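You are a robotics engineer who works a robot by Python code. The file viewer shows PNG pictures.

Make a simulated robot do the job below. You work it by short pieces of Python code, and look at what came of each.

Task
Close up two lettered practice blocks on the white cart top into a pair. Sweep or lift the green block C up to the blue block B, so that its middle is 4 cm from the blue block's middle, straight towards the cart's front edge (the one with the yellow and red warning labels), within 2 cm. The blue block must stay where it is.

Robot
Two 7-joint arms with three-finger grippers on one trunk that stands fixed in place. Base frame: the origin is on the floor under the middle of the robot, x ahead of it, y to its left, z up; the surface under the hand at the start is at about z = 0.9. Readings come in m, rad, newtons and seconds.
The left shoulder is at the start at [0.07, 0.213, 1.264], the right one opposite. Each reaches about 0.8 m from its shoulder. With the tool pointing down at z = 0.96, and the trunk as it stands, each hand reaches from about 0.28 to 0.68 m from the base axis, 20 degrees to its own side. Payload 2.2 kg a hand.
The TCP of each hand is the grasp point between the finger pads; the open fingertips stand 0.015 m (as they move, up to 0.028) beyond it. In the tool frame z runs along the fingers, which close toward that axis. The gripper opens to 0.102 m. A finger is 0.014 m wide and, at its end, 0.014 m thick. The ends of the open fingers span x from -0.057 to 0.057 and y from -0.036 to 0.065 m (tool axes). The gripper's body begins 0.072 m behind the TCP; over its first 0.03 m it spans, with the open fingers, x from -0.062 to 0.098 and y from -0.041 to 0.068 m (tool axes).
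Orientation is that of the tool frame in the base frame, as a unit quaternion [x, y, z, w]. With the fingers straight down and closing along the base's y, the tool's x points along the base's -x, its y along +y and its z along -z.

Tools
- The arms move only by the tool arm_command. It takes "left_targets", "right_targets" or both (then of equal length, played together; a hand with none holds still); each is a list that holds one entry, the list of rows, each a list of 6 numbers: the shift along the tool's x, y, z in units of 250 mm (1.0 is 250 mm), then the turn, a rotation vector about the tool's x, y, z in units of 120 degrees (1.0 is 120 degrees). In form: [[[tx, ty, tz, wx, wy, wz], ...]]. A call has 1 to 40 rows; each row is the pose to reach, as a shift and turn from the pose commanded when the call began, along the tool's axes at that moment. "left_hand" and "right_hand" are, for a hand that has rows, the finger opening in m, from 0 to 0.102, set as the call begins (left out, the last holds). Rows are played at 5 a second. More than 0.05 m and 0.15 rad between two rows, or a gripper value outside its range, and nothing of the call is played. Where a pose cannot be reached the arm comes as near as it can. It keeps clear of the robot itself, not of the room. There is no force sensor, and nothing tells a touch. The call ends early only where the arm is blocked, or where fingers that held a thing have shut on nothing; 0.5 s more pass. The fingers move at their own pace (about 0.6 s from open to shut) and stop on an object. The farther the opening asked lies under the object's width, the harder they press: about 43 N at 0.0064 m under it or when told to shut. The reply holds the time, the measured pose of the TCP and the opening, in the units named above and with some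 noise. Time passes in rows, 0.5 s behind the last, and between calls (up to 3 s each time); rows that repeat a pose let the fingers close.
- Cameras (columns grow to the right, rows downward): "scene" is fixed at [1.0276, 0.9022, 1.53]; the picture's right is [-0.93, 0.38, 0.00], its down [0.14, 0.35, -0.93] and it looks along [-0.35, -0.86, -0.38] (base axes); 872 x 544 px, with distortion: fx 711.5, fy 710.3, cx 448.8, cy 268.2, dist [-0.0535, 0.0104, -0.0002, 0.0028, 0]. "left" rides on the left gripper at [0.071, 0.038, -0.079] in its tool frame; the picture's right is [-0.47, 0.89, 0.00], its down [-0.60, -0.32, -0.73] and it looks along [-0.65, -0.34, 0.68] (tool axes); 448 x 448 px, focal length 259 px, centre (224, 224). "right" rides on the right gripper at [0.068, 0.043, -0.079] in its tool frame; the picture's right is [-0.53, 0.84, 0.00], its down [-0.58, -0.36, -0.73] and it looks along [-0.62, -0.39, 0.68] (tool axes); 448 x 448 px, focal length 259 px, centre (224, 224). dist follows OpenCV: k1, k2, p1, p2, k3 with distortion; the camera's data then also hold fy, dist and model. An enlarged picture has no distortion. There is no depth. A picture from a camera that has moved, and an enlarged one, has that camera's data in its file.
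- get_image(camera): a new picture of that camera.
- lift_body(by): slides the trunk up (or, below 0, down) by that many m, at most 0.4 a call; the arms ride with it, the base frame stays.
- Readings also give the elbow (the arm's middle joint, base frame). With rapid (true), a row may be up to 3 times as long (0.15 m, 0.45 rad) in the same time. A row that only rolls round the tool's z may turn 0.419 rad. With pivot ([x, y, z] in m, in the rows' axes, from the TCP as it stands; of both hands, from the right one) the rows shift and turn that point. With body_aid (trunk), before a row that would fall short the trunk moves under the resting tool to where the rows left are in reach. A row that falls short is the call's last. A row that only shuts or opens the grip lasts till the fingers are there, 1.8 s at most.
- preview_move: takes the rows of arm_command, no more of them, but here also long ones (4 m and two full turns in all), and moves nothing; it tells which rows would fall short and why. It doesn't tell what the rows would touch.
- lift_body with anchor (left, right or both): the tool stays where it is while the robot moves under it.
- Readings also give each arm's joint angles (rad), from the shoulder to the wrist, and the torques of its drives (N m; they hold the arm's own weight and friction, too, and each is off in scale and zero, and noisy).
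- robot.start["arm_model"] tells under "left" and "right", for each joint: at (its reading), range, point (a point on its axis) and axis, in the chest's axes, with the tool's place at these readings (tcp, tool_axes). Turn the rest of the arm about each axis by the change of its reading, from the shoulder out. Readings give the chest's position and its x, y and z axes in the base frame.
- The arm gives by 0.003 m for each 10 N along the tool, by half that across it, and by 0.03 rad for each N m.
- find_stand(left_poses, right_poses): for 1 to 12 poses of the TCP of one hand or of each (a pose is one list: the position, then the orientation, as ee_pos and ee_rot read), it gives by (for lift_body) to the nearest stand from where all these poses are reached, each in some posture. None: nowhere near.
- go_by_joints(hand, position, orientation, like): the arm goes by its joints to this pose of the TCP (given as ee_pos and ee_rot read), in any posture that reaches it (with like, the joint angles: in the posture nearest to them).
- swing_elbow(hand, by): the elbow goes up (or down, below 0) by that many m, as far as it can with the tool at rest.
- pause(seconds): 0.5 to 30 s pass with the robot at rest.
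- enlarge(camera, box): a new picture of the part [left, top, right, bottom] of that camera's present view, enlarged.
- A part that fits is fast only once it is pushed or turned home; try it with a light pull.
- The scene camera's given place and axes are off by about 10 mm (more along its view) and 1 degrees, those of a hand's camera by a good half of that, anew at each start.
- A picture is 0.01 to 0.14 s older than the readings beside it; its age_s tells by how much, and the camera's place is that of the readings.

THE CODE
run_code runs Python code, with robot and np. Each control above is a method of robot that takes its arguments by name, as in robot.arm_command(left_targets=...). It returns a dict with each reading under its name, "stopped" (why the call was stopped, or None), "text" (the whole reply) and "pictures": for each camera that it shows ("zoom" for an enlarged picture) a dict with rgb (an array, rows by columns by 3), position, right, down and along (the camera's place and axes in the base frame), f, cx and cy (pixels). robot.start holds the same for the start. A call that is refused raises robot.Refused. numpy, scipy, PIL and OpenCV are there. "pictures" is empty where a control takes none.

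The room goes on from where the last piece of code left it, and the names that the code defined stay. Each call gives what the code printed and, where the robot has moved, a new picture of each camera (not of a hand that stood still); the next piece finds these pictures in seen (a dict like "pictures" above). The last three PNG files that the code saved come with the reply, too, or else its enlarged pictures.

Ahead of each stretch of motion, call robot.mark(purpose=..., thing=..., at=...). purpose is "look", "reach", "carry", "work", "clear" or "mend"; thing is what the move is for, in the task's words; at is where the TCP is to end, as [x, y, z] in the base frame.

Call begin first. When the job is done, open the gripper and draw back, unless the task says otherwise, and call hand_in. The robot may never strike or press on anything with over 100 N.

Request:
begin()

```text
The code runs in /workdir/runs/start0.
time: 0.0
left_ee_pos: [0.5472, 0.0908, 1.1482]
left_ee_rot: [-0.001, 1.0, 0.0, 0.0]
left_opening: 0.0999
left_joint angles: [1.59, 0.33, -1.253, 1.264, 1.489, -1.885, 0.925]
left_joint torques: [16.32, 0.45, 5.64, 0.59, 0.17, -0.04, 0.06]
left_elbow: [0.3638, 0.2851, 1.2784]
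right_ee_pos: [0.4231, -0.3742, 1.2205]
right_ee_rot: [0.0, 1.0, 0.0, 0.0]
right_opening: 0.0996
right_joint angles: [1.888, 1.199, -1.403, 1.712, -1.377, 2.011, -2.576]
right_joint torques: [15.74, -4.1, 8.19, -0.82, -0.03, 0.09, 0.02]
right_elbow: [0.1972, -0.4841, 1.3138]
trunk travel left (down, up): [-0.801, 0.139]
chest position: [0.0005, -0.0003, 1.2639]
chest axes: [[1.0, -0.0002, 0.0], [0.0002, 1.0, 0.0], [0.0, 0.0, 1.0]]
at 0 s; pictures: scene, right, left
```

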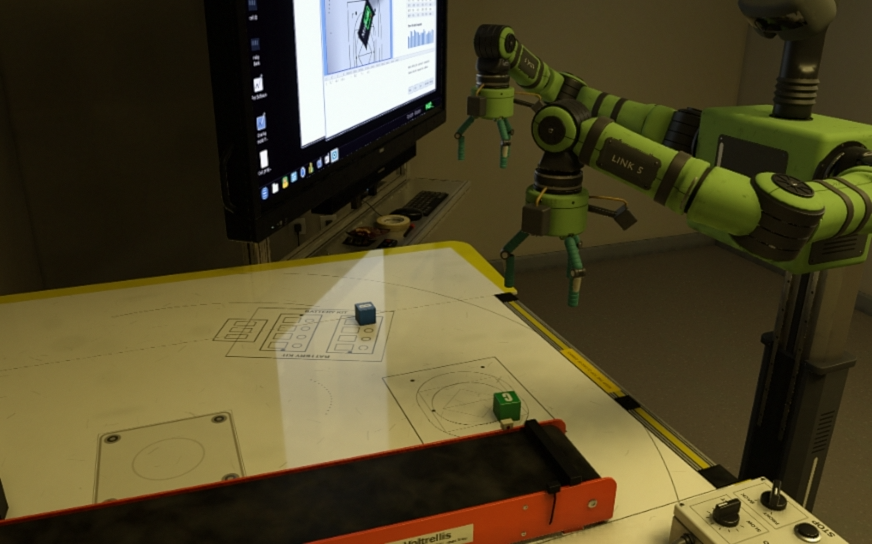

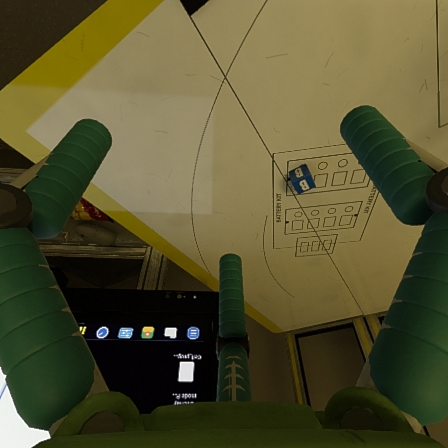

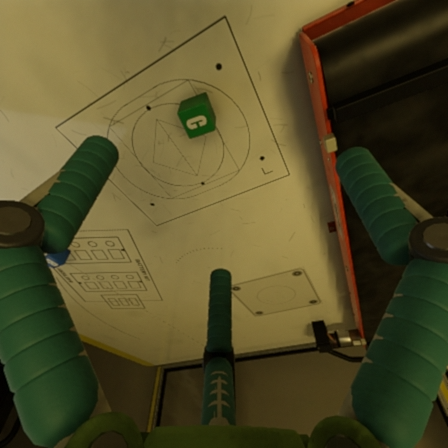

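```python
from PIL import Image
for k,v in robot.start.items():
    if k not in('pictures',): print(k, v)
for c,p in robot.start['pictures'].items():
    print(c,{k:v for k,v in p.items() if k!='rgb'})
z1=robot.enlarge(camera='scene',box=[325,280,405,340])
z2=robot.enlarge(camera='scene',box=[467,375,547,435])
z3=robot.enlarge(camera='scene',box=[440,230,760,510])
for z in (z1,z2,z3):
    print({k:v for k,v in z['pictures']['zoom'].items() if k!='rgb'}, z['pictures']['zoom']['rgb'].shape)
```

```text
stopped None
text time: 0.0
left_ee_pos: [0.5472, 0.0908, 1.1482]
left_ee_rot: [-0.001, 1.0, 0.0, 0.0]
left_opening: 0.0999
left_joint angles: [1.59, 0.33, -1.253, 1.264, 1.489, -1.885, 0.925]
left_joint torques: [16.32, 0.45, 5.64, 0.59, 0.17, -0.04, 0.06]
left_elbow: [0.3638, 0.2851, 1.2784]
right_ee_pos: [0.4231, -0.3742, 1.2205]
right_ee_rot: [0.0, 1.0, 0.0, 0.0]
right_opening: 0.0996
right_joint angles: [1.888, 1.199, -1.403, 1.712, -1.377, 2.011, -2.576]
right_joint torques: [15.74, -4.1, 8.19, -0.82, -0.03, 0.09, 0.02]
right_elbow: [0.1972, -0.4841, 1.3138]
trunk travel left (down, up): [-0.801, 0.139]
chest position: [0.0005, -0.0003, 1.2639]
chest axes: [[1.0, -0.0002, 0.0], [0.0002, 1.0, 0.0], [0.0, 0.0, 1.0]]
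time 0.0
left_ee_pos [0.5472, 0.0908, 1.1482]
left_ee_rot [-0.001, 1.0, 0.0, 0.0]
left_opening 0.0999
left_joint angles [1.59, 0.33, -1.253, 1.264, 1.489, -1.885, 0.925]
left_joint torques [16.32, 0.45, 5.64, 0.59, 0.17, -0.04, 0.06]
left_elbow [0.3638, 0.2851, 1.2784]
right_ee_pos [0.4231, -0.3742, 1.2205]
right_ee_rot [0.0, 1.0, 0.0, 0.0]
right_opening 0.0996
right_joint angles [1.888, 1.199, -1.403, 1.712, -1.377, 2.011, -2.576]
right_joint torques [15.74, -4.1, 8.19, -0.82, -0.03, 0.09, 0.02]
right_elbow [0.1972, -0.4841, 1.3138]
trunk travel left (down, up) [-0.801, 0.139]
chest position [0.0005, -0.0003, 1.2639]
chest axes [[1.0, -0.0002, 0.0], [0.0002, 1.0, 0.0], [0.0, 0.0, 1.0]]
arm_model {'left': {'at': [1.59017, 0.33022, -1.25332, 1.26362, 1.48842, -1.88478, 0.92485], 'range': [[-1.15192, 2.96706], [-0.40143, 2.56563], [-2.56563, 2.56563], [0.03491, 2.51327], [-2.86234, 2.86234], [-2.00713, 2.00713], [-3.00197, 3.00197]], 'point': [[0.07, 0.1462, 0.0], [0.07, 0.2133, 0.0], [0.1556, 0.2426, 0.0017], [0.3639, 0.2852, 0.0147], [0.4383, 0.2343, 0.0399], [0.5469, 0.0907, 0.0984], [0.5469, 0.0907, 0.0434]], 'axis': [[0.0, -1.0, 0.0], [-0.0194, 0.0, 0.9998], [-0.9458, -0.3242, -0.0184], [0.1197, -0.2953, -0.9479], [-0.5737, 0.7586, -0.3088], [-0.7977, -0.6031, 0.0004], [0.0003, 0.0002, 1.0]], 'slides': [False, False, False, False, False, False, False], 'tcp': [0.5469, 0.0907, -0.1151], 'tool_axes': [[-1.0, -0.0014, 0.0003], [-0.0014, 1.0, -0.0002], [-0.0003, -0.0002, -1.0]]}, 'right': {'at': [1.8881, 1.19974, -1.40255, 1.7113, -1.37672, 2.00992, -2.57611], 'range': [[-1.15192, 2.96706], [-0.40143, 2.56563], [-2.56563, 2.56563], [0.03491, 2.51327], [-2.86234, 2.86234], [-2.00713, 2.00713], [-3.00197, 3.00197]], 'point': [[0.07, -0.1462, 0.0], [0.07, -0.2133, 0.0], [0.1012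, -0.2976, 0.0102], [0.1975, -0.4841, 0.0469], [0.2787, -0.466, 0.0898], [0.4234, -0.3743, 0.1704], [0.4234, -0.3743, 0.1154]], 'axis': [[0.0, -1.0, 0.0], [0.312, 0.0, -0.9501], [0.3445, -0.9319, 0.1131], [-0.4558, -0.0607, 0.888], [0.7643, 0.4846, 0.4255], [-0.5355, 0.8445, 0.0001], [0.0002, 0.0003, -1.0]], 'slides': [False, False, False, False, False, False, False], 'tcp': [0.4234, -0.3742, -0.0431], 'tool_axes': [[-1.0, 0.0005, -0.0002], [0.0005, 1.0, 0.0003], [0.0002, 0.0003, -1.0]]}}
scene {'position': array([1.0276, 0.9022, 1.53  ]), 'right': array([-0.9254,  0.3789,  0.    ]), 'down': array([ 0.1435,  0.3503, -0.9256]), 'along': array([-0.3507, -0.8565, -0.3786]), 'f': 711.5, 'cx': 448.8, 'cy': 268.2, 'fy': 710.3, 'dist': array([-0.0535,  0.0104, -0.0002,  0.0028,  0.    ]), 'model': 'radial', 'age_s': 0.07}
right {'position': array([ 0.3552, -0.3308,  1.2993]), 'right': array([0.5361, 0.8442, 0.0019]), 'down': array([ 0.5751, -0.3668,  0.7313]), 'along': array([ 0.6179, -0.391 , -0.6821]), 'f': 258.7, 'cx': 224.0, 'cy': 224.0, 'age_s': 0.039}
left {'position': array([0.4765, 0.1298, 1.2283]), 'right': array([ 4.631e-01,  8.863e-01, -6.000e-04]), 'down': array([ 0.6056, -0.316 ,  0.7303]), 'along': array([ 0.6471, -0.3385, -0.6831]), 'f': 258.7, 'cx': 224.0, 'cy': 224.0, 'age_s': 0.055}
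{'position': array([1.0276, 0.9022, 1.53  ]), 'right': array([-0.9254,  0.3789,  0.    ]), 'down': array([ 0.1435,  0.3503, -0.9256]), 'along': array([-0.3507, -0.8565, -0.3786]), 'f': 6427.1, 'cx': 1195.1, 'cy': -106.6, 'age_s': 0.07} (545, 872, 3)
{'position': array([1.0276, 0.9022, 1.53  ]), 'right': array([-0.9254,  0.3789,  0.    ]), 'down': array([ 0.1435,  0.3503, -0.9256]), 'along': array([-0.3507, -0.8565, -0.3786]), 'f': 6399.7, 'cx': -88.2, 'cy': -963.1, 'age_s': 0.07} (545, 872, 3)
{'position': array([1.0276, 0.9022, 1.53  ]), 'right': array([-0.9254,  0.3789,  0.    ]), 'down': array([ 0.1435,  0.3503, -0.9256]), 'along': array([-0.3507, -0.8565, -0.3786]), 'f': 1364.8, 'cx': 142.6, 'cy': 73.9, 'age_s': 0.07} (545, 872, 3)
at 0 s; pictures: 002_zoom.png, 003_zoom.png, 004_zoom.png
```

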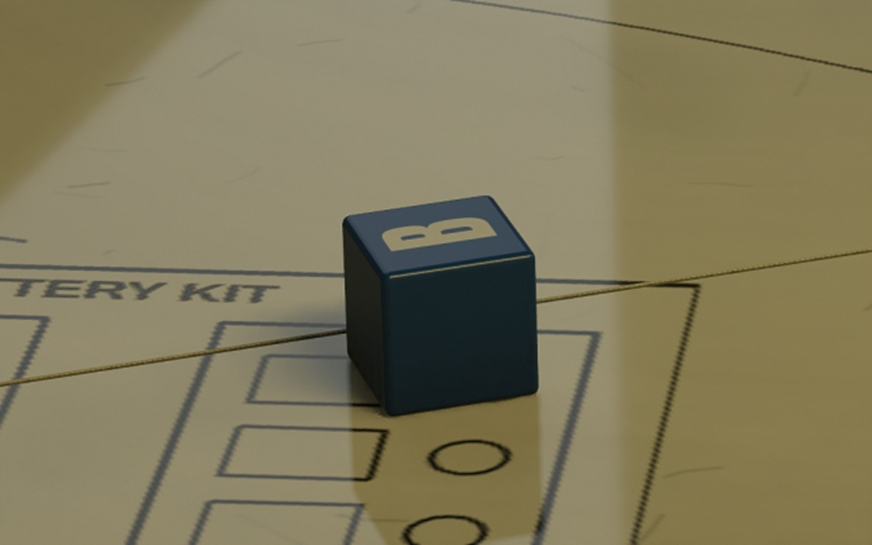

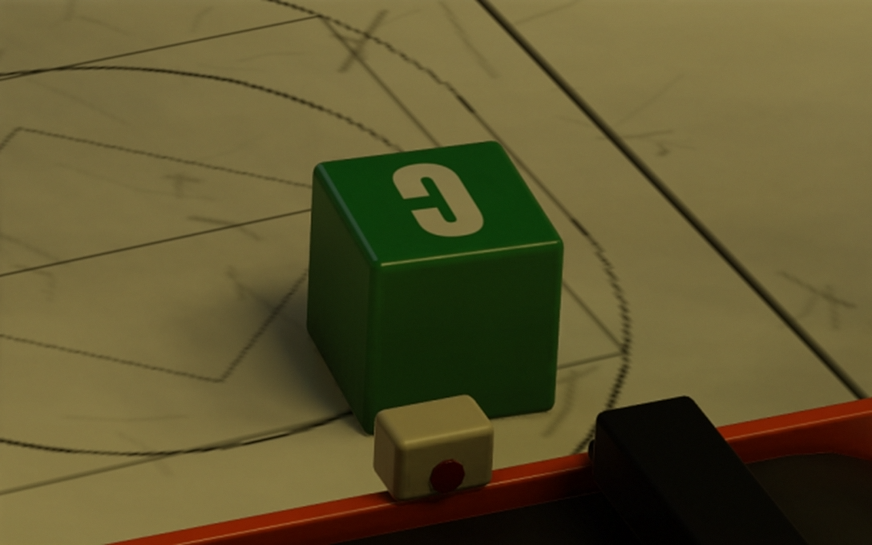

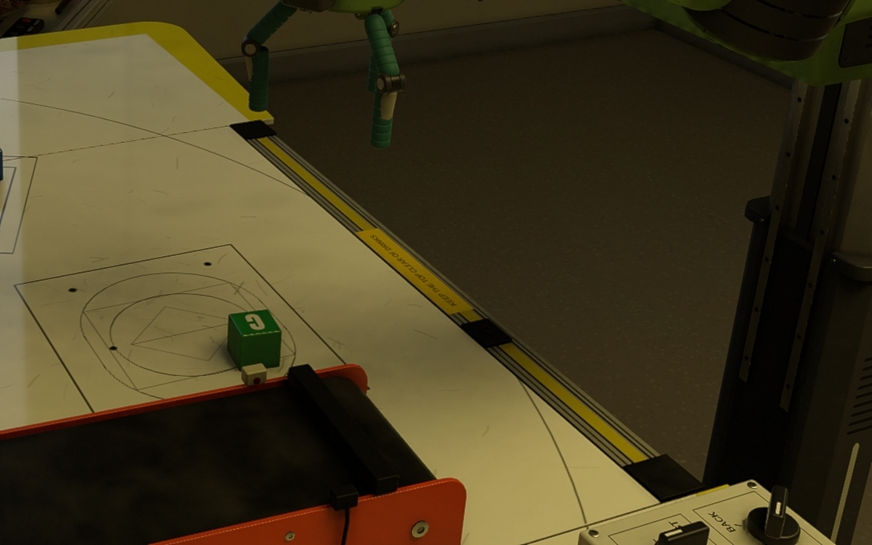

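```python
Z={}
Z['sB']=z1['pictures']['zoom'];Z['sC']=z2['pictures']['zoom'];Z['sE']=z3['pictures']['zoom']
Z['lC']=robot.enlarge(camera='left',box=[160,78,235,153])['pictures']['zoom']
Z['rB']=robot.enlarge(camera='right',box=[264,142,339,217])['pictures']['zoom']
Z['lB']=robot.enlarge(camera='left',box=[30,200,170,340])['pictures']['zoom']
for k in ('lC','rB','lB'):
    print({a:v for a,v in Z[k].items() if a!='rgb'}, Z[k]['rgb'].shape)
```

```text
{'position': array([0.4765, 0.1298, 1.2283]), 'right': array([ 4.631e-01,  8.863e-01, -6.000e-04]), 'down': array([ 0.6056, -0.316 ,  0.7303]), 'along': array([ 0.6471, -0.3385, -0.6831]), 'f': 1545.4, 'cx': 382.3, 'cy': 872.1, 'age_s': 0.055} (448, 448, 3)
{'position': array([ 0.3552, -0.3308,  1.2993]), 'right': array([0.5361, 0.8442, 0.0019]), 'down': array([ 0.5751, -0.3668,  0.7313]), 'along': array([ 0.6179, -0.391 , -0.6821]), 'f': 1545.4, 'cx': -238.9, 'cy': 489.8, 'age_s': 0.039} (448, 448, 3)
{'position': array([0.4765, 0.1298, 1.2283]), 'right': array([ 4.631e-01,  8.863e-01, -6.000e-04]), 'down': array([ 0.6056, -0.316 ,  0.7303]), 'along': array([ 0.6471, -0.3385, -0.6831]), 'f': 827.9, 'cx': 620.8, 'cy': 76.8, 'age_s': 0.055} (448, 448, 3)
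at 0 s; pictures: 005_zoom.png, 006_zoom.png, 007_zoom.png
```

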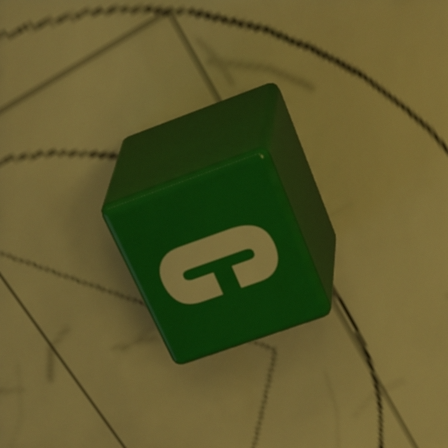

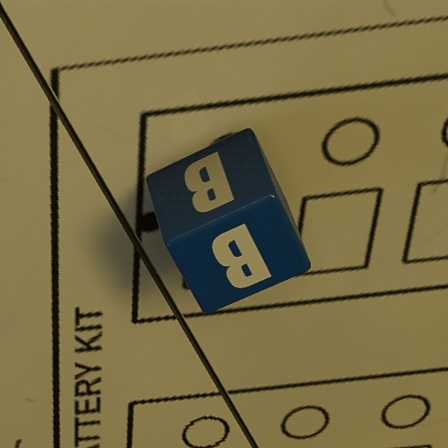

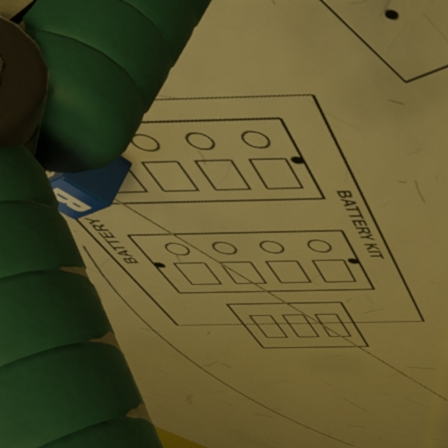

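```python
import cv2
from scipy.optimize import least_squares
from scipy.spatial.transform import Rotation as R
np.set_printoptions(precision=4,suppress=True)
def ray(p,uv):
    if 'dist' in p:
        K=np.array([[p['f'],0,p['cx']],[0,p['fy'],p['cy']],[0,0,1]])
        x,y=cv2.undistortPoints(np.array([[uv]],float),K,np.array(p['dist']))[0,0]
    else: x,y=(uv[0]-p['cx'])/p['f'],(uv[1]-p['cy'])/p['f']
    d=x*p['right']+y*p['down']+p['along']; return np.array(p['position']),d/np.linalg.norm(d)
def tri(*obs):
    A=np.zeros((3,3));b=np.zeros(3);rs=[ray(*o) for o in obs]
    for o,d in rs:
        M=np.eye(3)-np.outer(d,d);A+=M;b+=M@o
    X=np.linalg.solve(A,b)
    return X,[round(float(np.linalg.norm(np.cross(X-o,d))),4) for o,d in rs]
def onz(p,uv,z):
    o,d=ray(p,uv);return o+d*(z-o[2])/d[2]
def proj(p,X):
    d=np.array(X)-p['position'];zz=d@p['along']
    return np.array([p['cx']+p['f']*(d@p['right'])/zz,p['cy']+p['f']*(d@p['down'])/zz])
print('C')
for s,l in [((315,164),(177,365)),((498,140),(102,210)),((563,239),(265,152)),((376,263),(331,313)),((553,410),(275,82)),((367,433),(336,238))]:
    print(tri((Z['sC'],s),(Z['lC'],l)))
print('B')
for s,l in [((343,216),(207,315)),((491,194),(165,241)),((536,254),(275,195)),((386,275),(312,271)),((539,393),(253,127))]:
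    print(tri((Z['sB'],s),(Z['rB'],l)))
S=robot.start['pictures']
print('square')
for s,l in [((231,244),(55,127)),((14,285),(158,225)),((207,264),(148.5,107.5)),((73,290),(152.5,204.5)),((113,348),(202.5,183.5))]:
    print(tri((Z['sE'],s),(S['left'],l)))
for z in(0.89,0.9,0.91):
    print([onz(Z['sE'],uv,z) for uv in [(231,125),(357,235),(461,325),(626,467),(273,133),(665,455)]])
```

```text
C
(array([0.5978, 0.0203, 0.9199]), [0.0101, 0.0101])
(array([0.5636, 0.0243, 0.9182]), [0.0098, 0.0098])
(array([0.5687, 0.0587, 0.9186]), [0.0096, 0.0096])
(array([0.6027, 0.0548, 0.9205]), [0.0097, 0.0097])
(array([0.569 , 0.0586, 0.8828]), [0.0093, 0.0093])
(array([0.6032, 0.0546, 0.8852]), [0.0094, 0.0094])
B
(array([ 0.7089, -0.3835,  0.9161]), [0.0008, 0.0008])
(array([ 0.6742, -0.3839,  0.9151]), [0.0007, 0.0007])
(array([ 0.6745, -0.349 ,  0.9158]), [0.0012, 0.0012])
(array([ 0.7087, -0.3489,  0.9167]), [0.0009, 0.0009])
(array([ 0.6749, -0.3483,  0.8813]), [0.0005, 0.0005])
square
(array([ 0.5129, -0.1479,  0.8821]), [0.0103, 0.0103])
(array([ 0.7319, -0.1406,  0.8906]), [0.0089, 0.0089])
(array([ 0.5668, -0.0273,  0.9156]), [0.021, 0.021])
(array([ 0.6853, -0.1158,  0.8893]), [0.0102, 0.0102])
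(array([ 0.6864, -0.0156,  0.8884]), [0.0102, 0.0102])
[array([ 0.4   , -0.3659,  0.89  ]), array([ 0.399 , -0.0891,  0.89  ]), array([0.3978, 0.0818, 0.89  ]), array([0.3956, 0.2858, 0.89  ]), array([ 0.3659, -0.3285,  0.89  ]), array([0.3597, 0.2857, 0.89  ])]
[array([ 0.4098, -0.3461,  0.9   ]), array([ 0.4089, -0.0736,  0.9   ]), array([0.4076, 0.0946, 0.9   ]), array([0.4055, 0.2954, 0.9   ]), array([ 0.3762, -0.3093,  0.9   ]), array([0.3701, 0.2953, 0.9   ])]
[array([ 0.4196, -0.3263,  0.91  ]), array([ 0.4187, -0.0581,  0.91  ]), array([0.4174, 0.1074, 0.91  ]), array([0.4153, 0.3051, 0.91  ]), array([ 0.3865, -0.2901,  0.91  ]), array([0.3806, 0.305 , 0.91  ])]
at 0 s; pictures: none, as the robot has not moved
```

```python
Z['sM']=robot.enlarge(camera='scene',box=[200,100,520,300])['pictures']['zoom']
Z['sL']=robot.enlarge(camera='scene',box=[470,170,660,320])['pictures']['zoom']
Z['sR']=robot.enlarge(camera='scene',box=[410,70,570,180])['pictures']['zoom']
for k in ('sM','sL','sR'):
    print({a:v for a,v in Z[k].items() if a in('f','cx','cy')})
```

```text
{'f': 1913.9, 'cx': 679.0, 'cy': 458.3}
{'f': 2571.6, 'cx': 14.9, 'cy': 356.7}
{'f': 3492.6, 'cx': 233.8, 'cy': 978.8}
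at 0 s; pictures: 008_zoom.png, 009_zoom.png, 010_zoom.png
```

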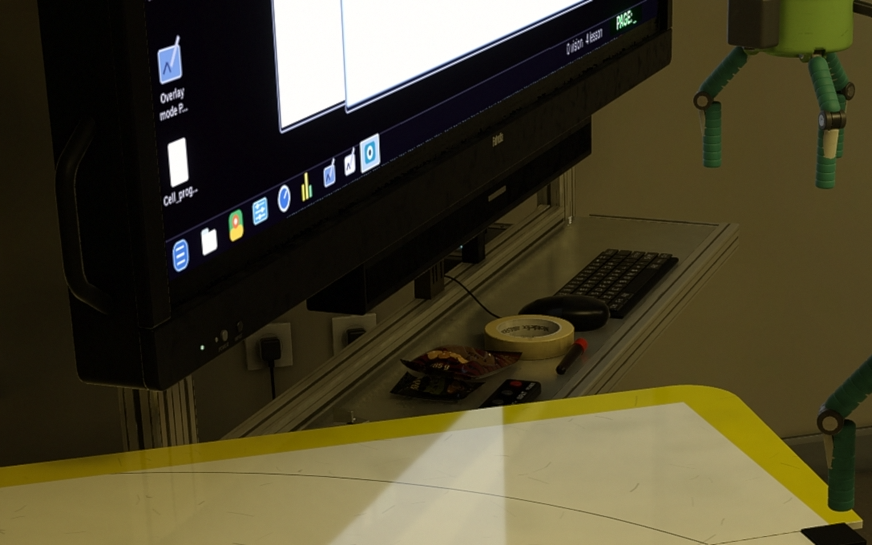

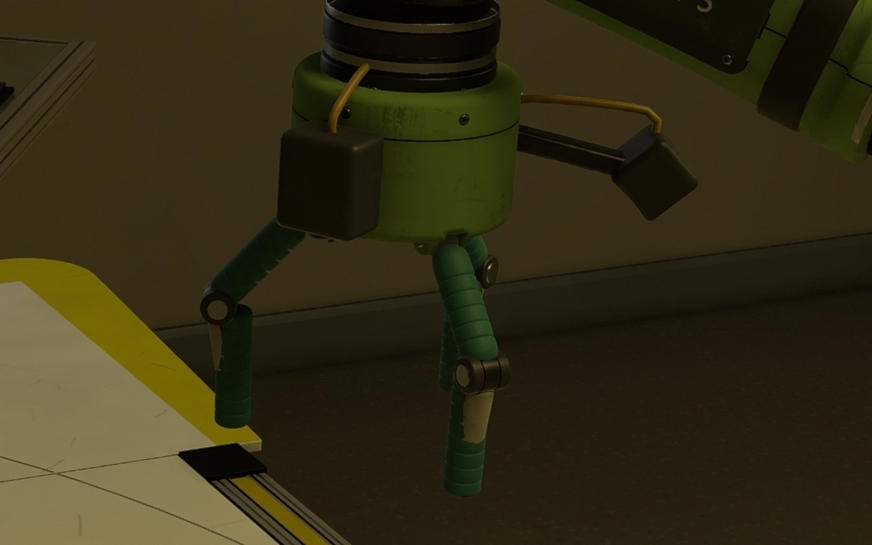

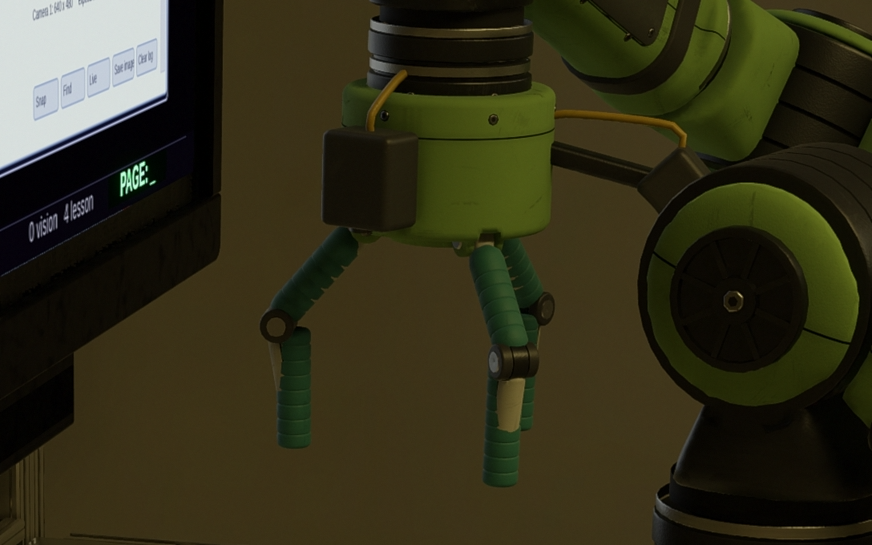

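```python
for c in ('left','right'):
    p=robot.get_image(camera=c)['pictures'][c]; Z[c+'0']=p
    Image.fromarray(p['rgb']).resize((1344,1344),Image.BICUBIC).save(c+'0.png')
p=robot.enlarge(camera='scene',box=[540,330,872,544])['pictures']['zoom']
Image.fromarray(np.clip(p['rgb']*1.6,0,255).astype(np.uint8)).save('edge.png')
```

```text
at 0 s; pictures: left0.png, right0.png, edge.png
```

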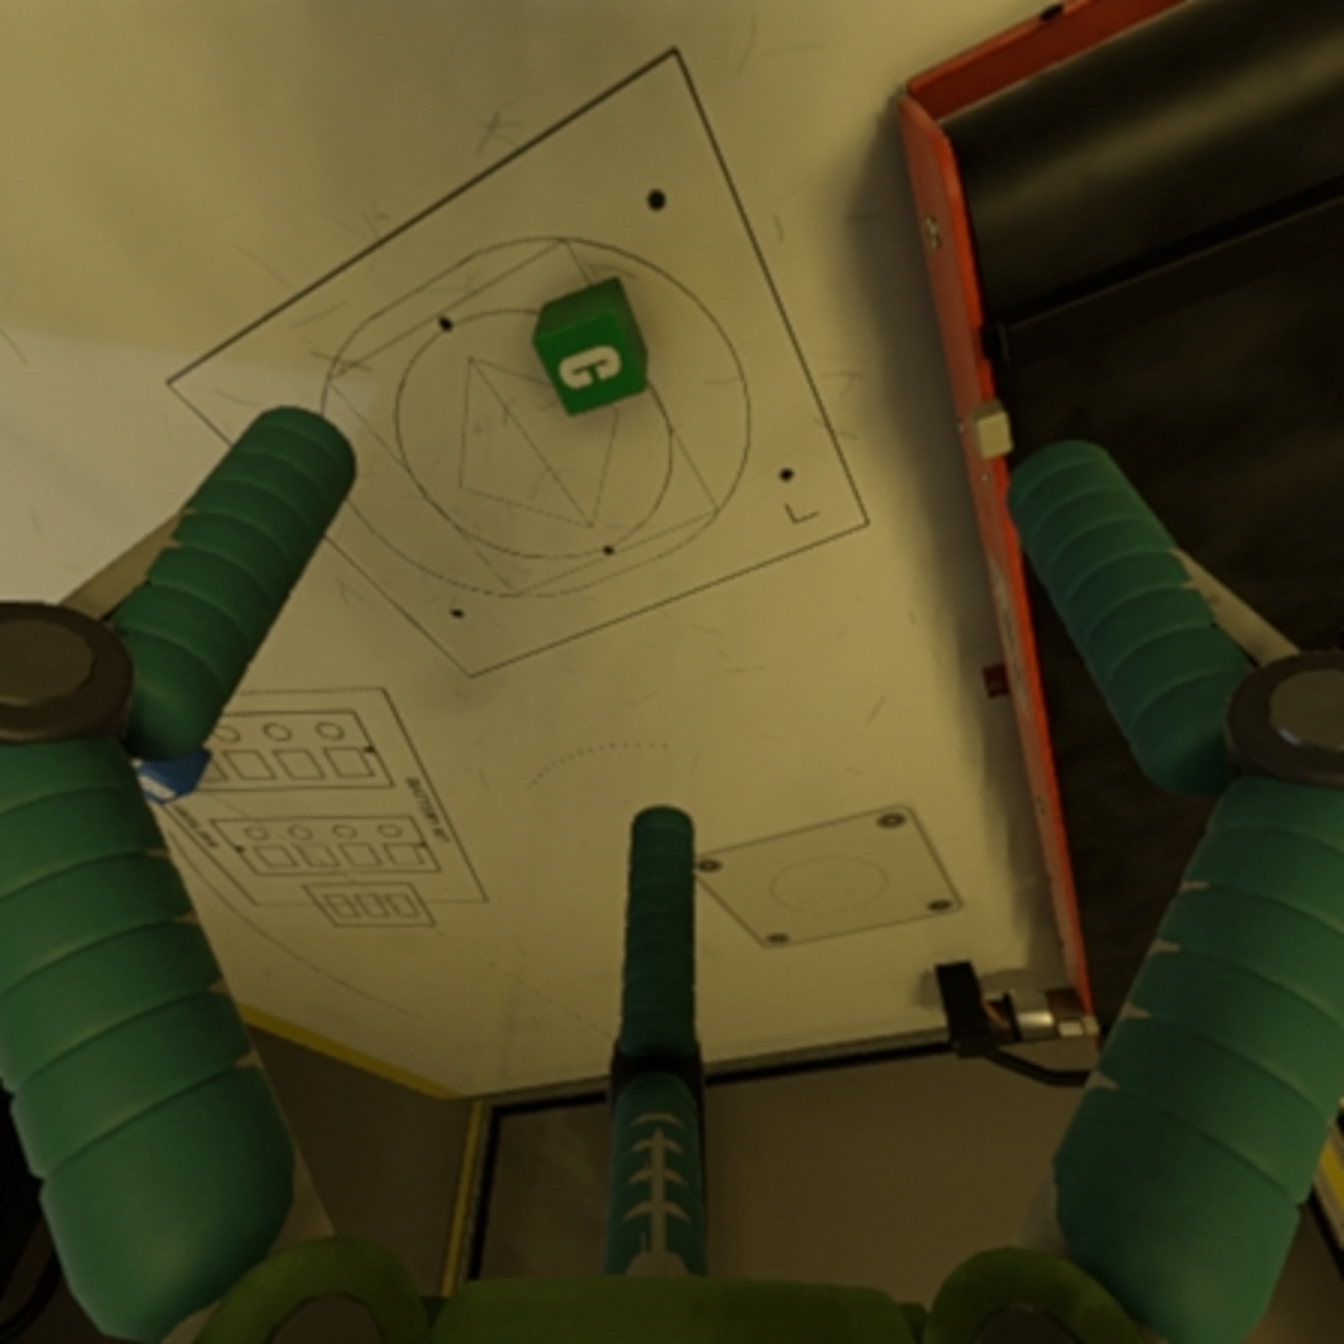

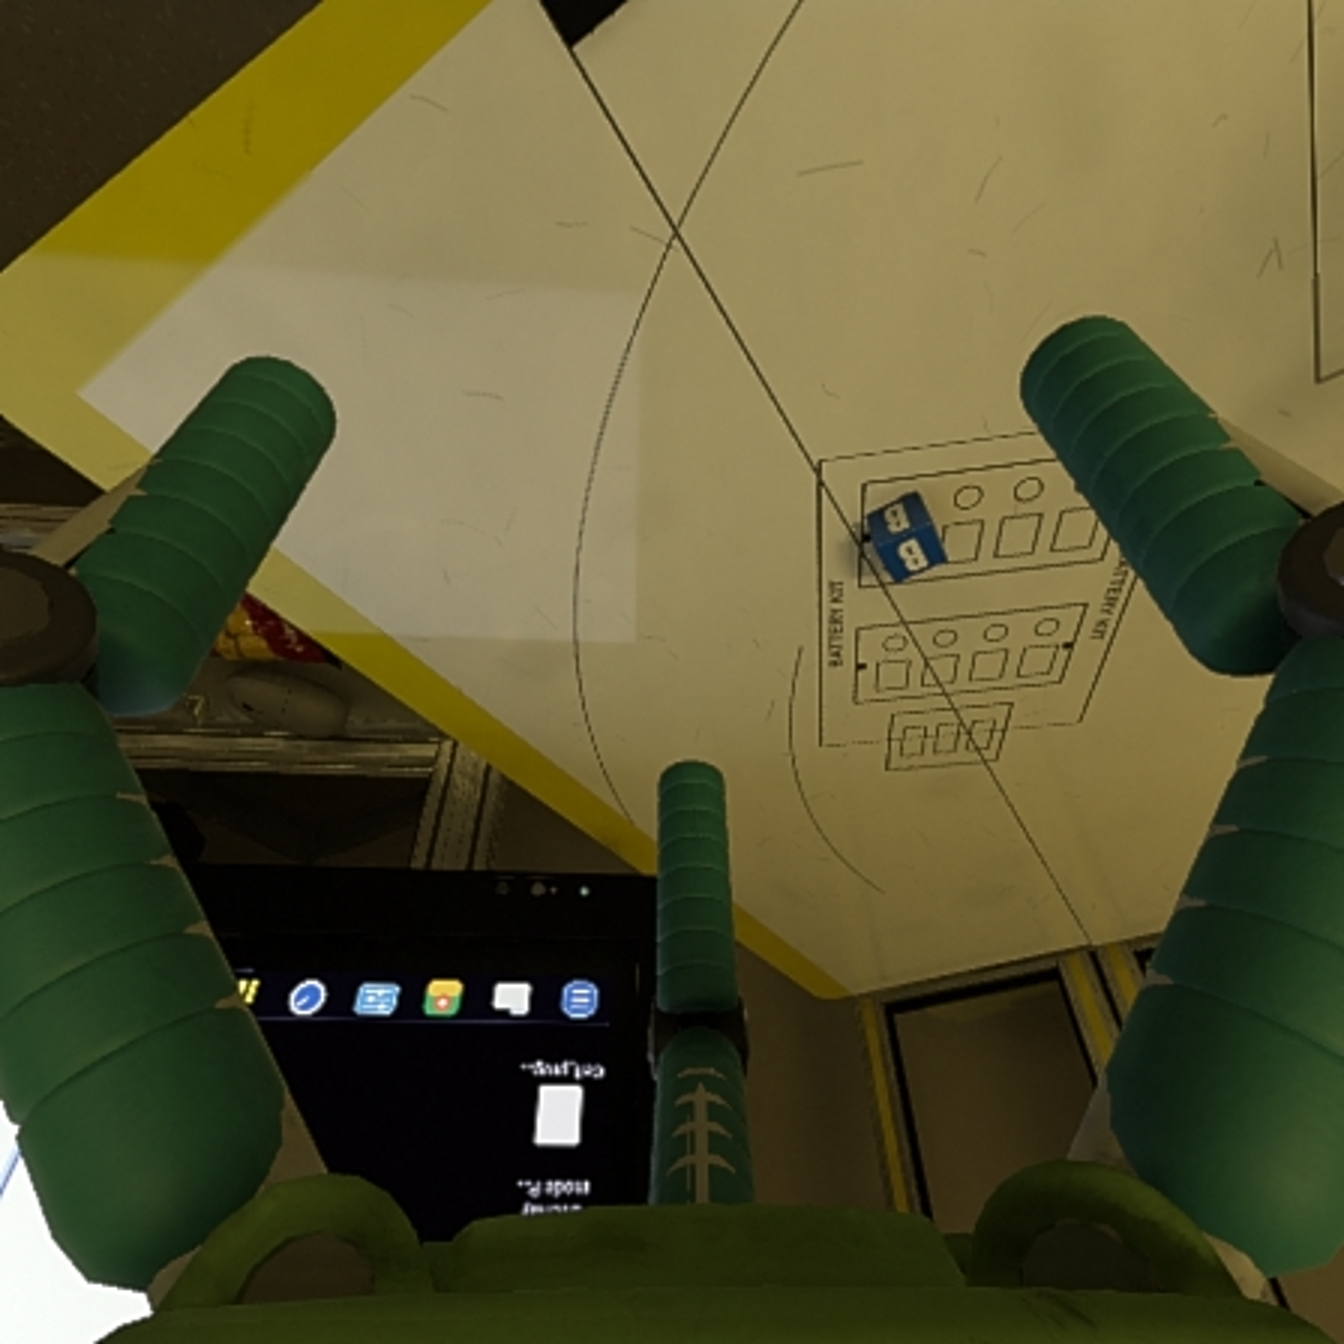

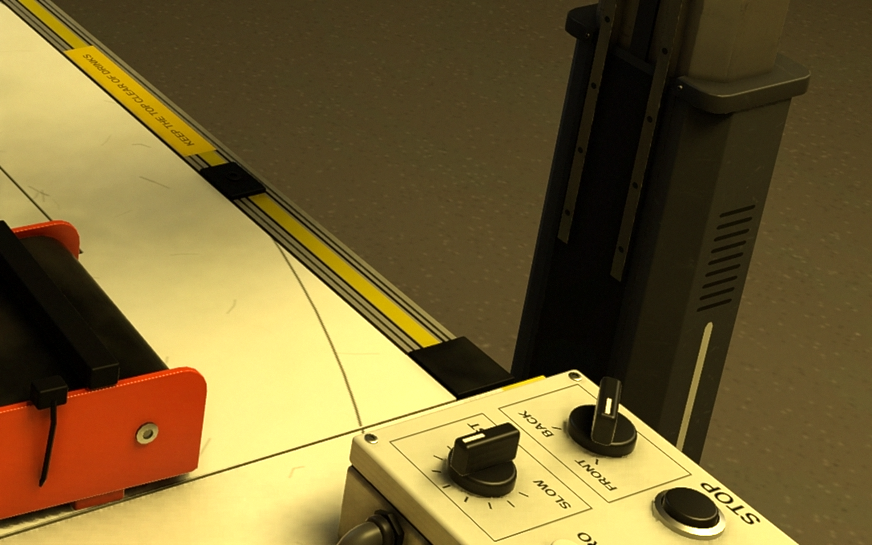

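```python
Z['sK']=robot.enlarge(camera='scene',box=[200,270,420,400])['pictures']['zoom']
Z['sQ']=robot.enlarge(camera='scene',box=[370,330,570,455])['pictures']['zoom']
Z['sP']=robot.enlarge(camera='scene',box=[80,395,270,515])['pictures']['zoom']
```

```text
at 0 s; pictures: 014_zoom.png, 015_zoom.png, 016_zoom.png
```

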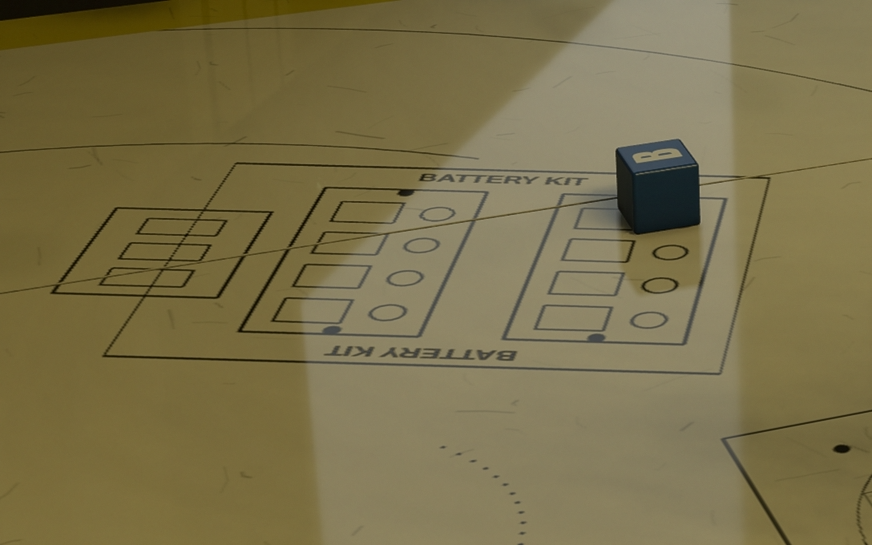

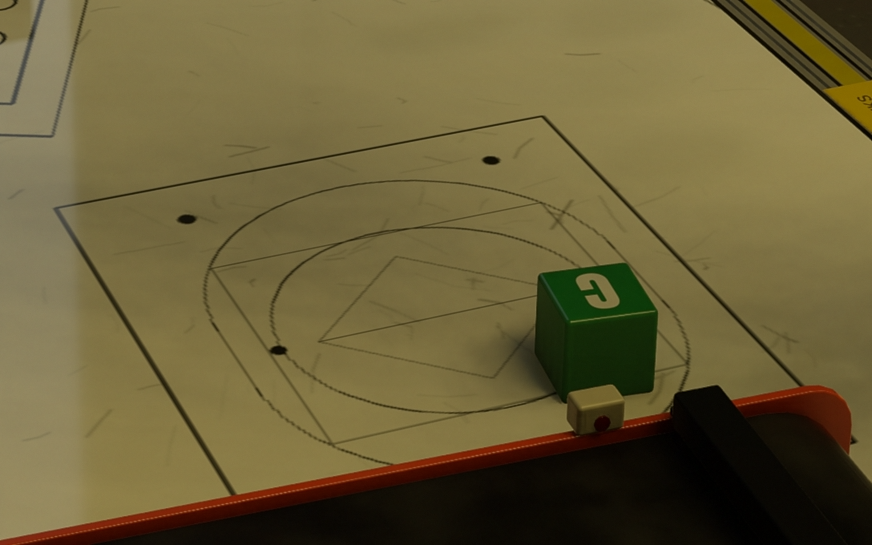

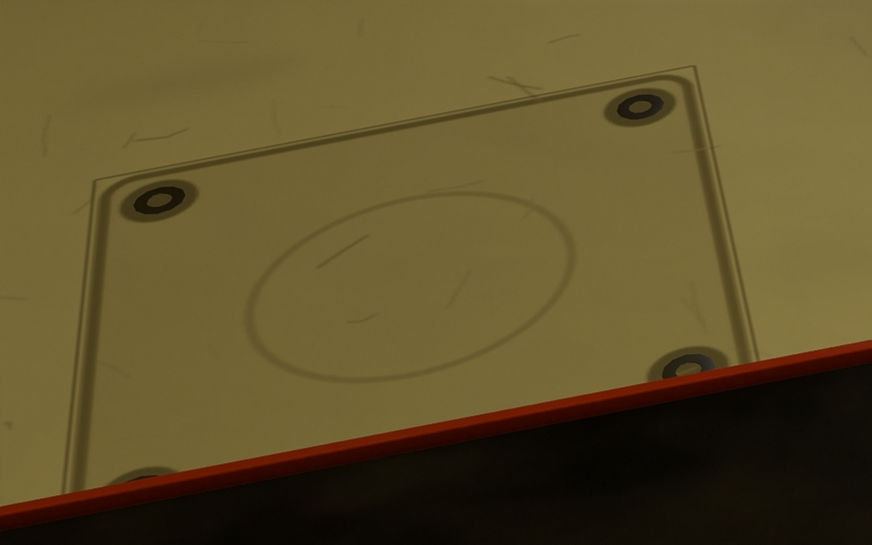

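```python
def big(p,s):
    q=dict(p);q['f']=p['f']*s;q['cx']=p['cx']*s;q['cy']=p['cy']*s;return q
Z['l3']=big(Z['left0'],3);Z['r3']=big(Z['right0'],3)
CI={'s':0,'l':1,'r':2}
def corr(k,x):
    p=Z[k];o=x[6*CI[k[0]]:6*CI[k[0]]+6]
    M=R.from_matrix(np.c_[p['right'],p['down'],p['along']]).as_matrix()
    q=dict(p);q['position']=p['position']+M@o[:3];M2=M@R.from_rotvec(o[3:]).as_matrix()
    q['right'],q['down'],q['along']=M2.T;return q
TP=[[('sQ',(543,116)),('l3',(167,382))],
[('sQ',(54,209)),('l3',(473,677)),('r3',(1319,382)),('lB',(406,82))],
[('sQ',(187,219)),('l3',(457,613)),('lB',(392,15))],
[('sQ',(279,350)),('l3',(608,550))],
[('sQ',(319,342)),('l3',(592,526))],
[('sQ',(689,363)),('l3',(565,240))],
[('sK',(721,374)),('l3',(384,688)),('lB',(314,95))],
[('sK',(104,356)),('lB',(423,321)),('r3',(1081,721))],
[('sK',(236,163)),('lB',(177,325)),('r3',(821,746))],
[('sK',(770,178)),('rB',(54,69)),('r3',(819,461))],
[('sK',(596,338)),('lB',(297,160))],
[('sK',(332,330)),('lB',(354,261)),('r3',(1067,646))],
[('sK',(406,192)),('lB',(160,265)),('r3',(861,666))],
[('sK',(52,293)),('lB',(368,346)),('r3',(998,761))],
[('sP',(640,107)),('l3',(708,865))],
[('sP',(159,200)),('l3',(777,938))],
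[('sP',(688,369)),('l3',(891,820))],
[('sM',(684,402)),('r3',(77,393))],
[('sL',(56,473)),('r3',(677,233))],
]
CB={'C':[('sC',(315,164),(1,-1,1)),('sC',(498,140),(-1,-1,1)),('sC',(563,239),(-1,1,1)),('sC',(376,263),(1,1,1)),('sC',(553,410),(-1,1,-1)),('sC',(367,433),(1,1,-1)),('sC',(307,328),(1,-1,-1)),
('lC',(177,365),(1,-1,1)),('lC',(102,210),(-1,-1,1)),('lC',(265,152),(-1,1,1)),('lC',(331,313),(1,1,1)),('lC',(275,82),(-1,1,-1)),('lC',(336,238),(1,1,-1)),('lC',(126,137),(-1,-1,-1))],
'B':[('sB',(343,216),(1,-1,1)),('sB',(491,194),(-1,-1,1)),('sB',(536,254),(-1,1,1)),('sB',(386,275),(1,1,1)),('sB',(539,393),(-1,1,-1)),('sB',(389,417),(1,1,-1)),('sB',(347,352),(1,-1,-1)),
('rB',(207,315),(1,-1,1)),('rB',(165,241),(-1,-1,1)),('rB',(275,195),(-1,1,1)),('rB',(312,271),(1,1,1)),('rB',(253,127),(-1,1,-1)),('rB',(146,174),(-1,-1,-1))]}
L0=np.array(robot.start['left_ee_pos']);R0=np.array(robot.start['right_ee_pos'])
KN=[('sL',(233,422),L0+[0.0494,-0.0285,-0.015]),('sL',(463,490),L0+[0,0.057,-0.015]),('sR',(294,444),R0+[0.0494,-0.0285,-0.015]),('sR',(501,483),R0+[0,0.057,-0.015])]
def corner(c,z0,s):
    v=R.from_euler('z',c[2]).apply(np.array(s)*c[3]/2);return np.array([c[0],c[1],z0+c[3]/2])+v
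def solve():
    x0=np.r_[np.zeros(18),0.885,0.585,0.04,0,0.035,0.69,-0.366,0,0.035,np.concatenate([onz(Z[t[0][0]],t[0][1],0.885)[:2] for t in TP])]
    def res(x):
        C={k:corr(k,x) for k in Z}
        sg=lambda k:(0.0007 if k[0]=='s' else 0.0015)*Z[k]['f']
        r=[x[:18]/np.array([.01,.01,.015,.015,.015,.015]+[.005]*3+[.009]*3+[.005]*3+[.009]*3)]
        for i,t in enumerate(TP):
            X=np.r_[x[27+2*i:29+2*i],x[18]]
            for k,uv in t:r.append((proj(C[k],X)-uv)/sg(k))
        for n,c in (('C',x[19:23]),('B',x[23:27])):
            for k,uv,s in CB[n]:r.append((proj(C[k],corner(c,x[18],s))-uv)/sg(k)/1.5)
        for k,uv,X in KN:r.append((proj(C[k],X)-uv)/sg(k)/2)
        return np.concatenate(r)
    s=least_squares(res,x0,loss='soft_l1')
    sd=np.sqrt(np.diag(np.linalg.inv(s.jac.T@s.jac)))
    print('rms',np.sqrt(np.mean(s.fun**2)),np.abs(s.fun).max());print(s.x[:18].reshape(3,6));print(s.x[18:27]);print(sd[18:27])
    return s.x
X=solve()
print('edge',[onz(corr('sE',X),uv,X[18]) for uv in [(231,125),(357,235),(461,325),(626,467)]])
print('monitor',tri((corr('sM',X),(203,347)),(corr('r3',X),(584,891))),tri((corr('sM',X),(284,198)),(corr('r3',X),(307,997))))
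print('sensor',tri((corr('sQ',X),(595,394)),(corr('l3',X),(993,437))))
```

```text
rms 0.3789547604853032 1.5136702381300273
[[-0.0086  0.0014  0.0227  0.0148  0.0037 -0.0122]
 [-0.0008 -0.0047 -0.002   0.0036 -0.0052 -0.008 ]
 [ 0.0012  0.0031  0.0009 -0.0129 -0.001   0.0065]]
[ 0.9004  0.5781  0.0369 -0.1403  0.0336  0.6892 -0.3691 -0.0109  0.034 ]
[0.0028 0.0019 0.0031 0.0111 0.0004 0.0022 0.0045 0.0191 0.0005]
edge [array([ 0.3886, -0.3989,  0.9004]), array([ 0.3898, -0.1172,  0.9004]), array([0.3899, 0.0556, 0.9004]), array([0.3893, 0.2608, 0.9004])]
monitor (array([ 0.811 , -0.7047,  1.0097]), [0.0, 0.0]) (array([ 0.7038, -0.8704,  1.0924]), [0.0002, 0.0002])
sensor (array([0.6442, 0.1627, 0.9847]), [0.0001, 0.0001])
at 0 s; pictures: none, as the robot has not moved
```

```python
from scipy.spatial.transform import Slerp
Rd=R.from_quat([0,1,0,0])
def ori(yaw,tilt):
    # one finger trails on the robot's side, the other two pinch the block's side faces
    return R.from_euler('z',yaw)*R.from_euler('y',-np.radians(tilt))*R.from_euler('z',-30,degrees=True)*Rd
cmd={'left':(L0.copy(),R.from_quat(robot.start['left_ee_rot'])),'right':(R0.copy(),R.from_quat(robot.start['right_ee_rot']))}
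def rows(h,poses):
    p0,r0=cmd[h]
    return [[[float(v) for v in np.r_[r0.inv().apply(np.array(p)-p0)/0.25,(r0.inv()*r).as_rotvec()/np.radians(120)]] for p,r in poses]]
Cc=X[19:22].copy();Bc=X[23:26].copy();ZT=X[18]
def tcp(c,z,off=0.014): return np.array([c[0]-off*np.cos(c[2]),c[1]-off*np.sin(c[2]),z])
G=np.array([Bc[0]-0.041,Bc[1],0])
for t in (6,9,12,15):
    ps=[(tcp(Cc,1.0)-[0.01,0,0],ori(Cc[2],t)),(tcp(Cc,0.939),ori(Cc[2],t)),(tcp(Cc,0.99),ori(Cc[2],t)),(tcp(G,0.98)-[0.015,0,0],ori(0,t)),(tcp(G,0.939),ori(0,t)),(tcp(G,1.04)-[0.04,0,0],ori(0,t))]
    print(t,robot.preview_move(right_targets=rows('right',ps))['text'])
    print(robot.find_stand(right_poses=[[float(v) for v in np.r_[p,r.as_quat()]] for p,r in ps])['text'])
print(robot.preview_move(left_targets=rows('left',[([0.50,0.30,1.15],cmd['left'][1])]))['text'])
```

```text
6 right hand would fall short: row 1, 2, 3 (row 1: the arm would meet the other arm; short by 0.034 m and 0.052 rad; another posture of the arm reaches the last pose; with body_aid the robot looks for a place from which the rows are in reach)
by: None
9 right hand would fall short: row 1, 2, 3 (row 1: the arm would meet the other arm; short by 0.032 m and 0.052 rad; another posture of the arm reaches the last pose; with body_aid the robot looks for a place from which the rows are in reach)
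by: None
12 right hand would fall short: row 1, 2, 3 (row 1: the arm would meet the other arm; short by 0.032 m and 0.052 rad; another posture of the arm reaches the last pose; with body_aid the robot looks for a place from which the rows are in reach)
by: None
15 right hand would fall short: row 1, 2, 3 (row 1: the arm would meet the other arm; short by 0.035 m and 0.052 rad; another posture of the arm reaches the last pose; with body_aid the robot looks for a place from which the rows are in reach)
by: None
every row is in reach
at 0 s; pictures: scene
```

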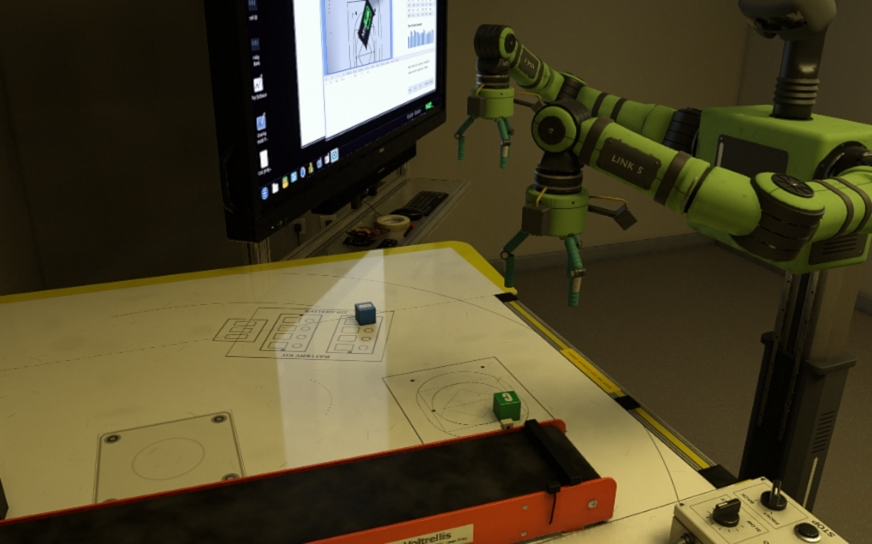

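```python
Lp=(np.array([0.50,0.29,1.16]),cmd['left'][1])
for t in (0,3,6,8,10,12,15):
    ps=[(tcp(Cc,1.0)-[0.01,0,0],ori(Cc[2],t)),(tcp(Cc,0.939),ori(Cc[2],t)),(tcp(Cc,0.99),ori(Cc[2],t)),(tcp(G,0.98)-[0.015,0,0],ori(0,t)),(tcp(G,0.939),ori(0,t)),(tcp(G,0.939)+[0.01,0,0],ori(0,t)),(tcp(G,1.04)-[0.04,0,0],ori(0,t))]
    print(t,robot.preview_move(right_targets=rows('right',ps),left_targets=rows('left',[Lp]*len(ps)))['text'])
    for i in (1,4):
        w=ps[i][0]-ps[i][1].apply([0,0,0.2135]);print('  wrist dist',np.linalg.norm(w-[0.07,-0.2133,1.264]))
m=robot.start['arm_model']['right'];P=np.array(m['point']);A=np.array(m['axis'])
for q in (0.035,0.2,0.4,0.6,0.8,1.0):
    w=P[3]+R.from_rotvec(A[3]*(q-m['at'][3])).apply(P[5]-P[3]);print(q,np.linalg.norm(w-P[1]))
```

```text
0 right hand would fall short: row 5, 6 (row 5: the arm is stretched; short by 0.026 m and 0.0 rad; another posture of the arm reaches the last pose; with body_aid the robot looks for a place from which the rows are in reach)
  wrist dist 0.56594284282061
  wrist dist 0.595866825760487
3 right hand would fall short: row 5, 6 (row 5: the arm is stretched; short by 0.004 m and 0.0 rad; another posture of the arm reaches the last pose; with body_aid the robot looks for a place from which the rows are in reach)
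  wrist dist 0.5570753992986154
  wrist dist 0.5853533278544144
6 every row is in reach
  wrist dist 0.5484362928424932
  wrist dist 0.5750079776780311
8 every row is in reach
  wrist dist 0.5428210901587569
  wrist dist 0.5682233759180993
10 every row is in reach
  wrist dist 0.5373336158312338
  wrist dist 0.5615422665955141
12 every row is in reach
  wrist dist 0.5319846099071559
  wrist dist 0.5549766727314102
15 every row is in reach
  wrist dist 0.524244442582736
  wrist dist 0.5453718230172486
0.035 0.5809295559888997
0.2 0.5828570556122935
0.4 0.5798871154323831
0.6 0.5711325309456808
0.8 0.5566812104623456
1.0 0.5366783275787601
at 0 s; pictures: scene
```

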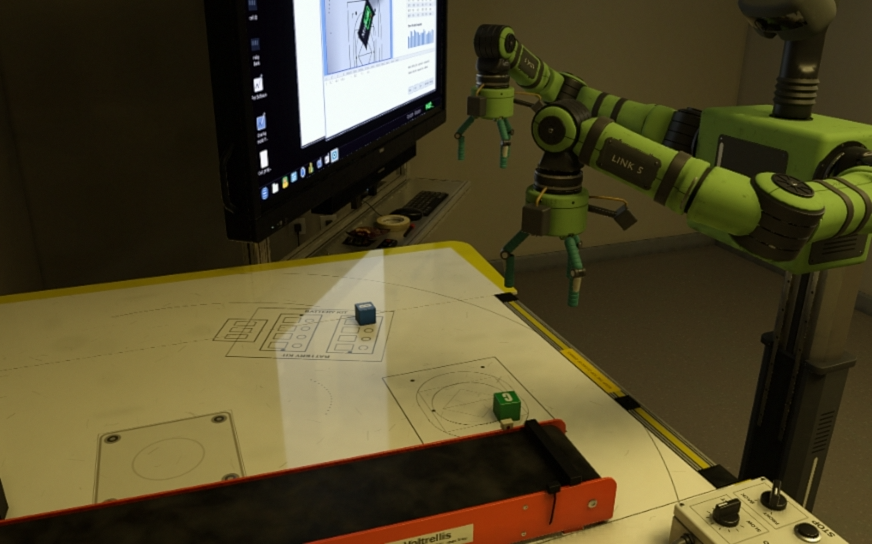

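```python
from math import comb
TILT=9
def path(h,ctrl,r1,n):
    p0,r0=cmd[h];Pn=np.array([p0]+[np.array(c,float) for c in ctrl]);d=len(Pn)-1
    u=np.linspace(0,1,400);B=sum(comb(d,i)*((1-u)**(d-i)*u**i)[:,None]*Pn[i] for i in range(d+1))
    s=np.r_[0,np.cumsum(np.linalg.norm(np.diff(B,axis=0),axis=1))];s=s/max(s[-1],1e-9)
    t=np.arange(1,n+1)/n;e=0.5-0.5*np.cos(np.pi*t);sl=Slerp([0,1],R.concatenate([r0,r1]))
    out=[(np.array([np.interp(a,s,B[:,j]) for j in range(3)]),sl(min(a,1))) for a in e]
    return out
def go(right=None,left=None,grip=None):
    kw={}
    if right:kw['right_targets']=rows('right',right)
    if left:kw['left_targets']=rows('left',left)
    pv=robot.preview_move(**kw)['text']
    assert 'every row' in pv,pv
    if grip is not None:kw['right_hand']=grip
    r=robot.arm_command(**kw)
    if right:cmd['right']=right[-1]
    if left:cmd['left']=left[-1]
    print(r['text'],'\nstopped',r['stopped'],'\ncmd',cmd['right'][0],cmd['right'][1].as_quat());return r
pre=tcp(Cc,1.0)-[0.008,0,0]
pr=path('right',[pre+[-0.02,-0.04,0.12],pre],ori(Cc[2],TILT),18)
pl=path('left',[Lp[0]],Lp[1],12);pl+= [pl[-1]]*6
robot.mark(purpose='reach',thing='green block C',at=[float(v) for v in pre])
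r1=go(pr,pl,0.08)
```

```text
time: 4.0
left_ee_pos: [0.5001, 0.2907, 1.161]
left_ee_rot: [-0.001, 1.0, 0.0, 0.0]
left_opening: 0.0999
left_joint angles: [1.696, 0.915, -1.391, 1.573, 1.651, -1.85, 0.677]
left_joint torques: [12.94, -0.62, 6.57, -0.35, 0.17, -0.01, 0.06]
left_elbow: [0.2727, 0.4332, 1.2974]
right_ee_pos: [0.5579, 0.0394, 0.9999]
right_ee_rot: [0.324, 0.943, 0.016, 0.077]
right_opening: 0.0776
right_joint angles: [1.504, 0.016, -1.656, 1.103, -1.742, 1.412, -1.363]
right_joint torques: [24.88, -0.59, 7.65, 0.73, -0.35, -0.17, 0.06]
right_elbow: [0.372, -0.1875, 1.2392]
left joints allow a turn about the tool's z of: [3.665, -2.269]
right joints allow a turn about the tool's z of: [4.712, -1.571]
trunk travel left (down, up): [-0.801, 0.139]
chest position: [0.0005, -0.0002, 1.2639]
chest axes: [[1.0, 0.0, 0.0], [0.0, 1.0, 0.0], [0.0, 0.0, 1.0]] 
stopped None 
cmd [0.5562 0.0389 1.    ] [0.3249 0.9425 0.0149 0.077 ]
at 4 s; pictures: scene, right, left
```

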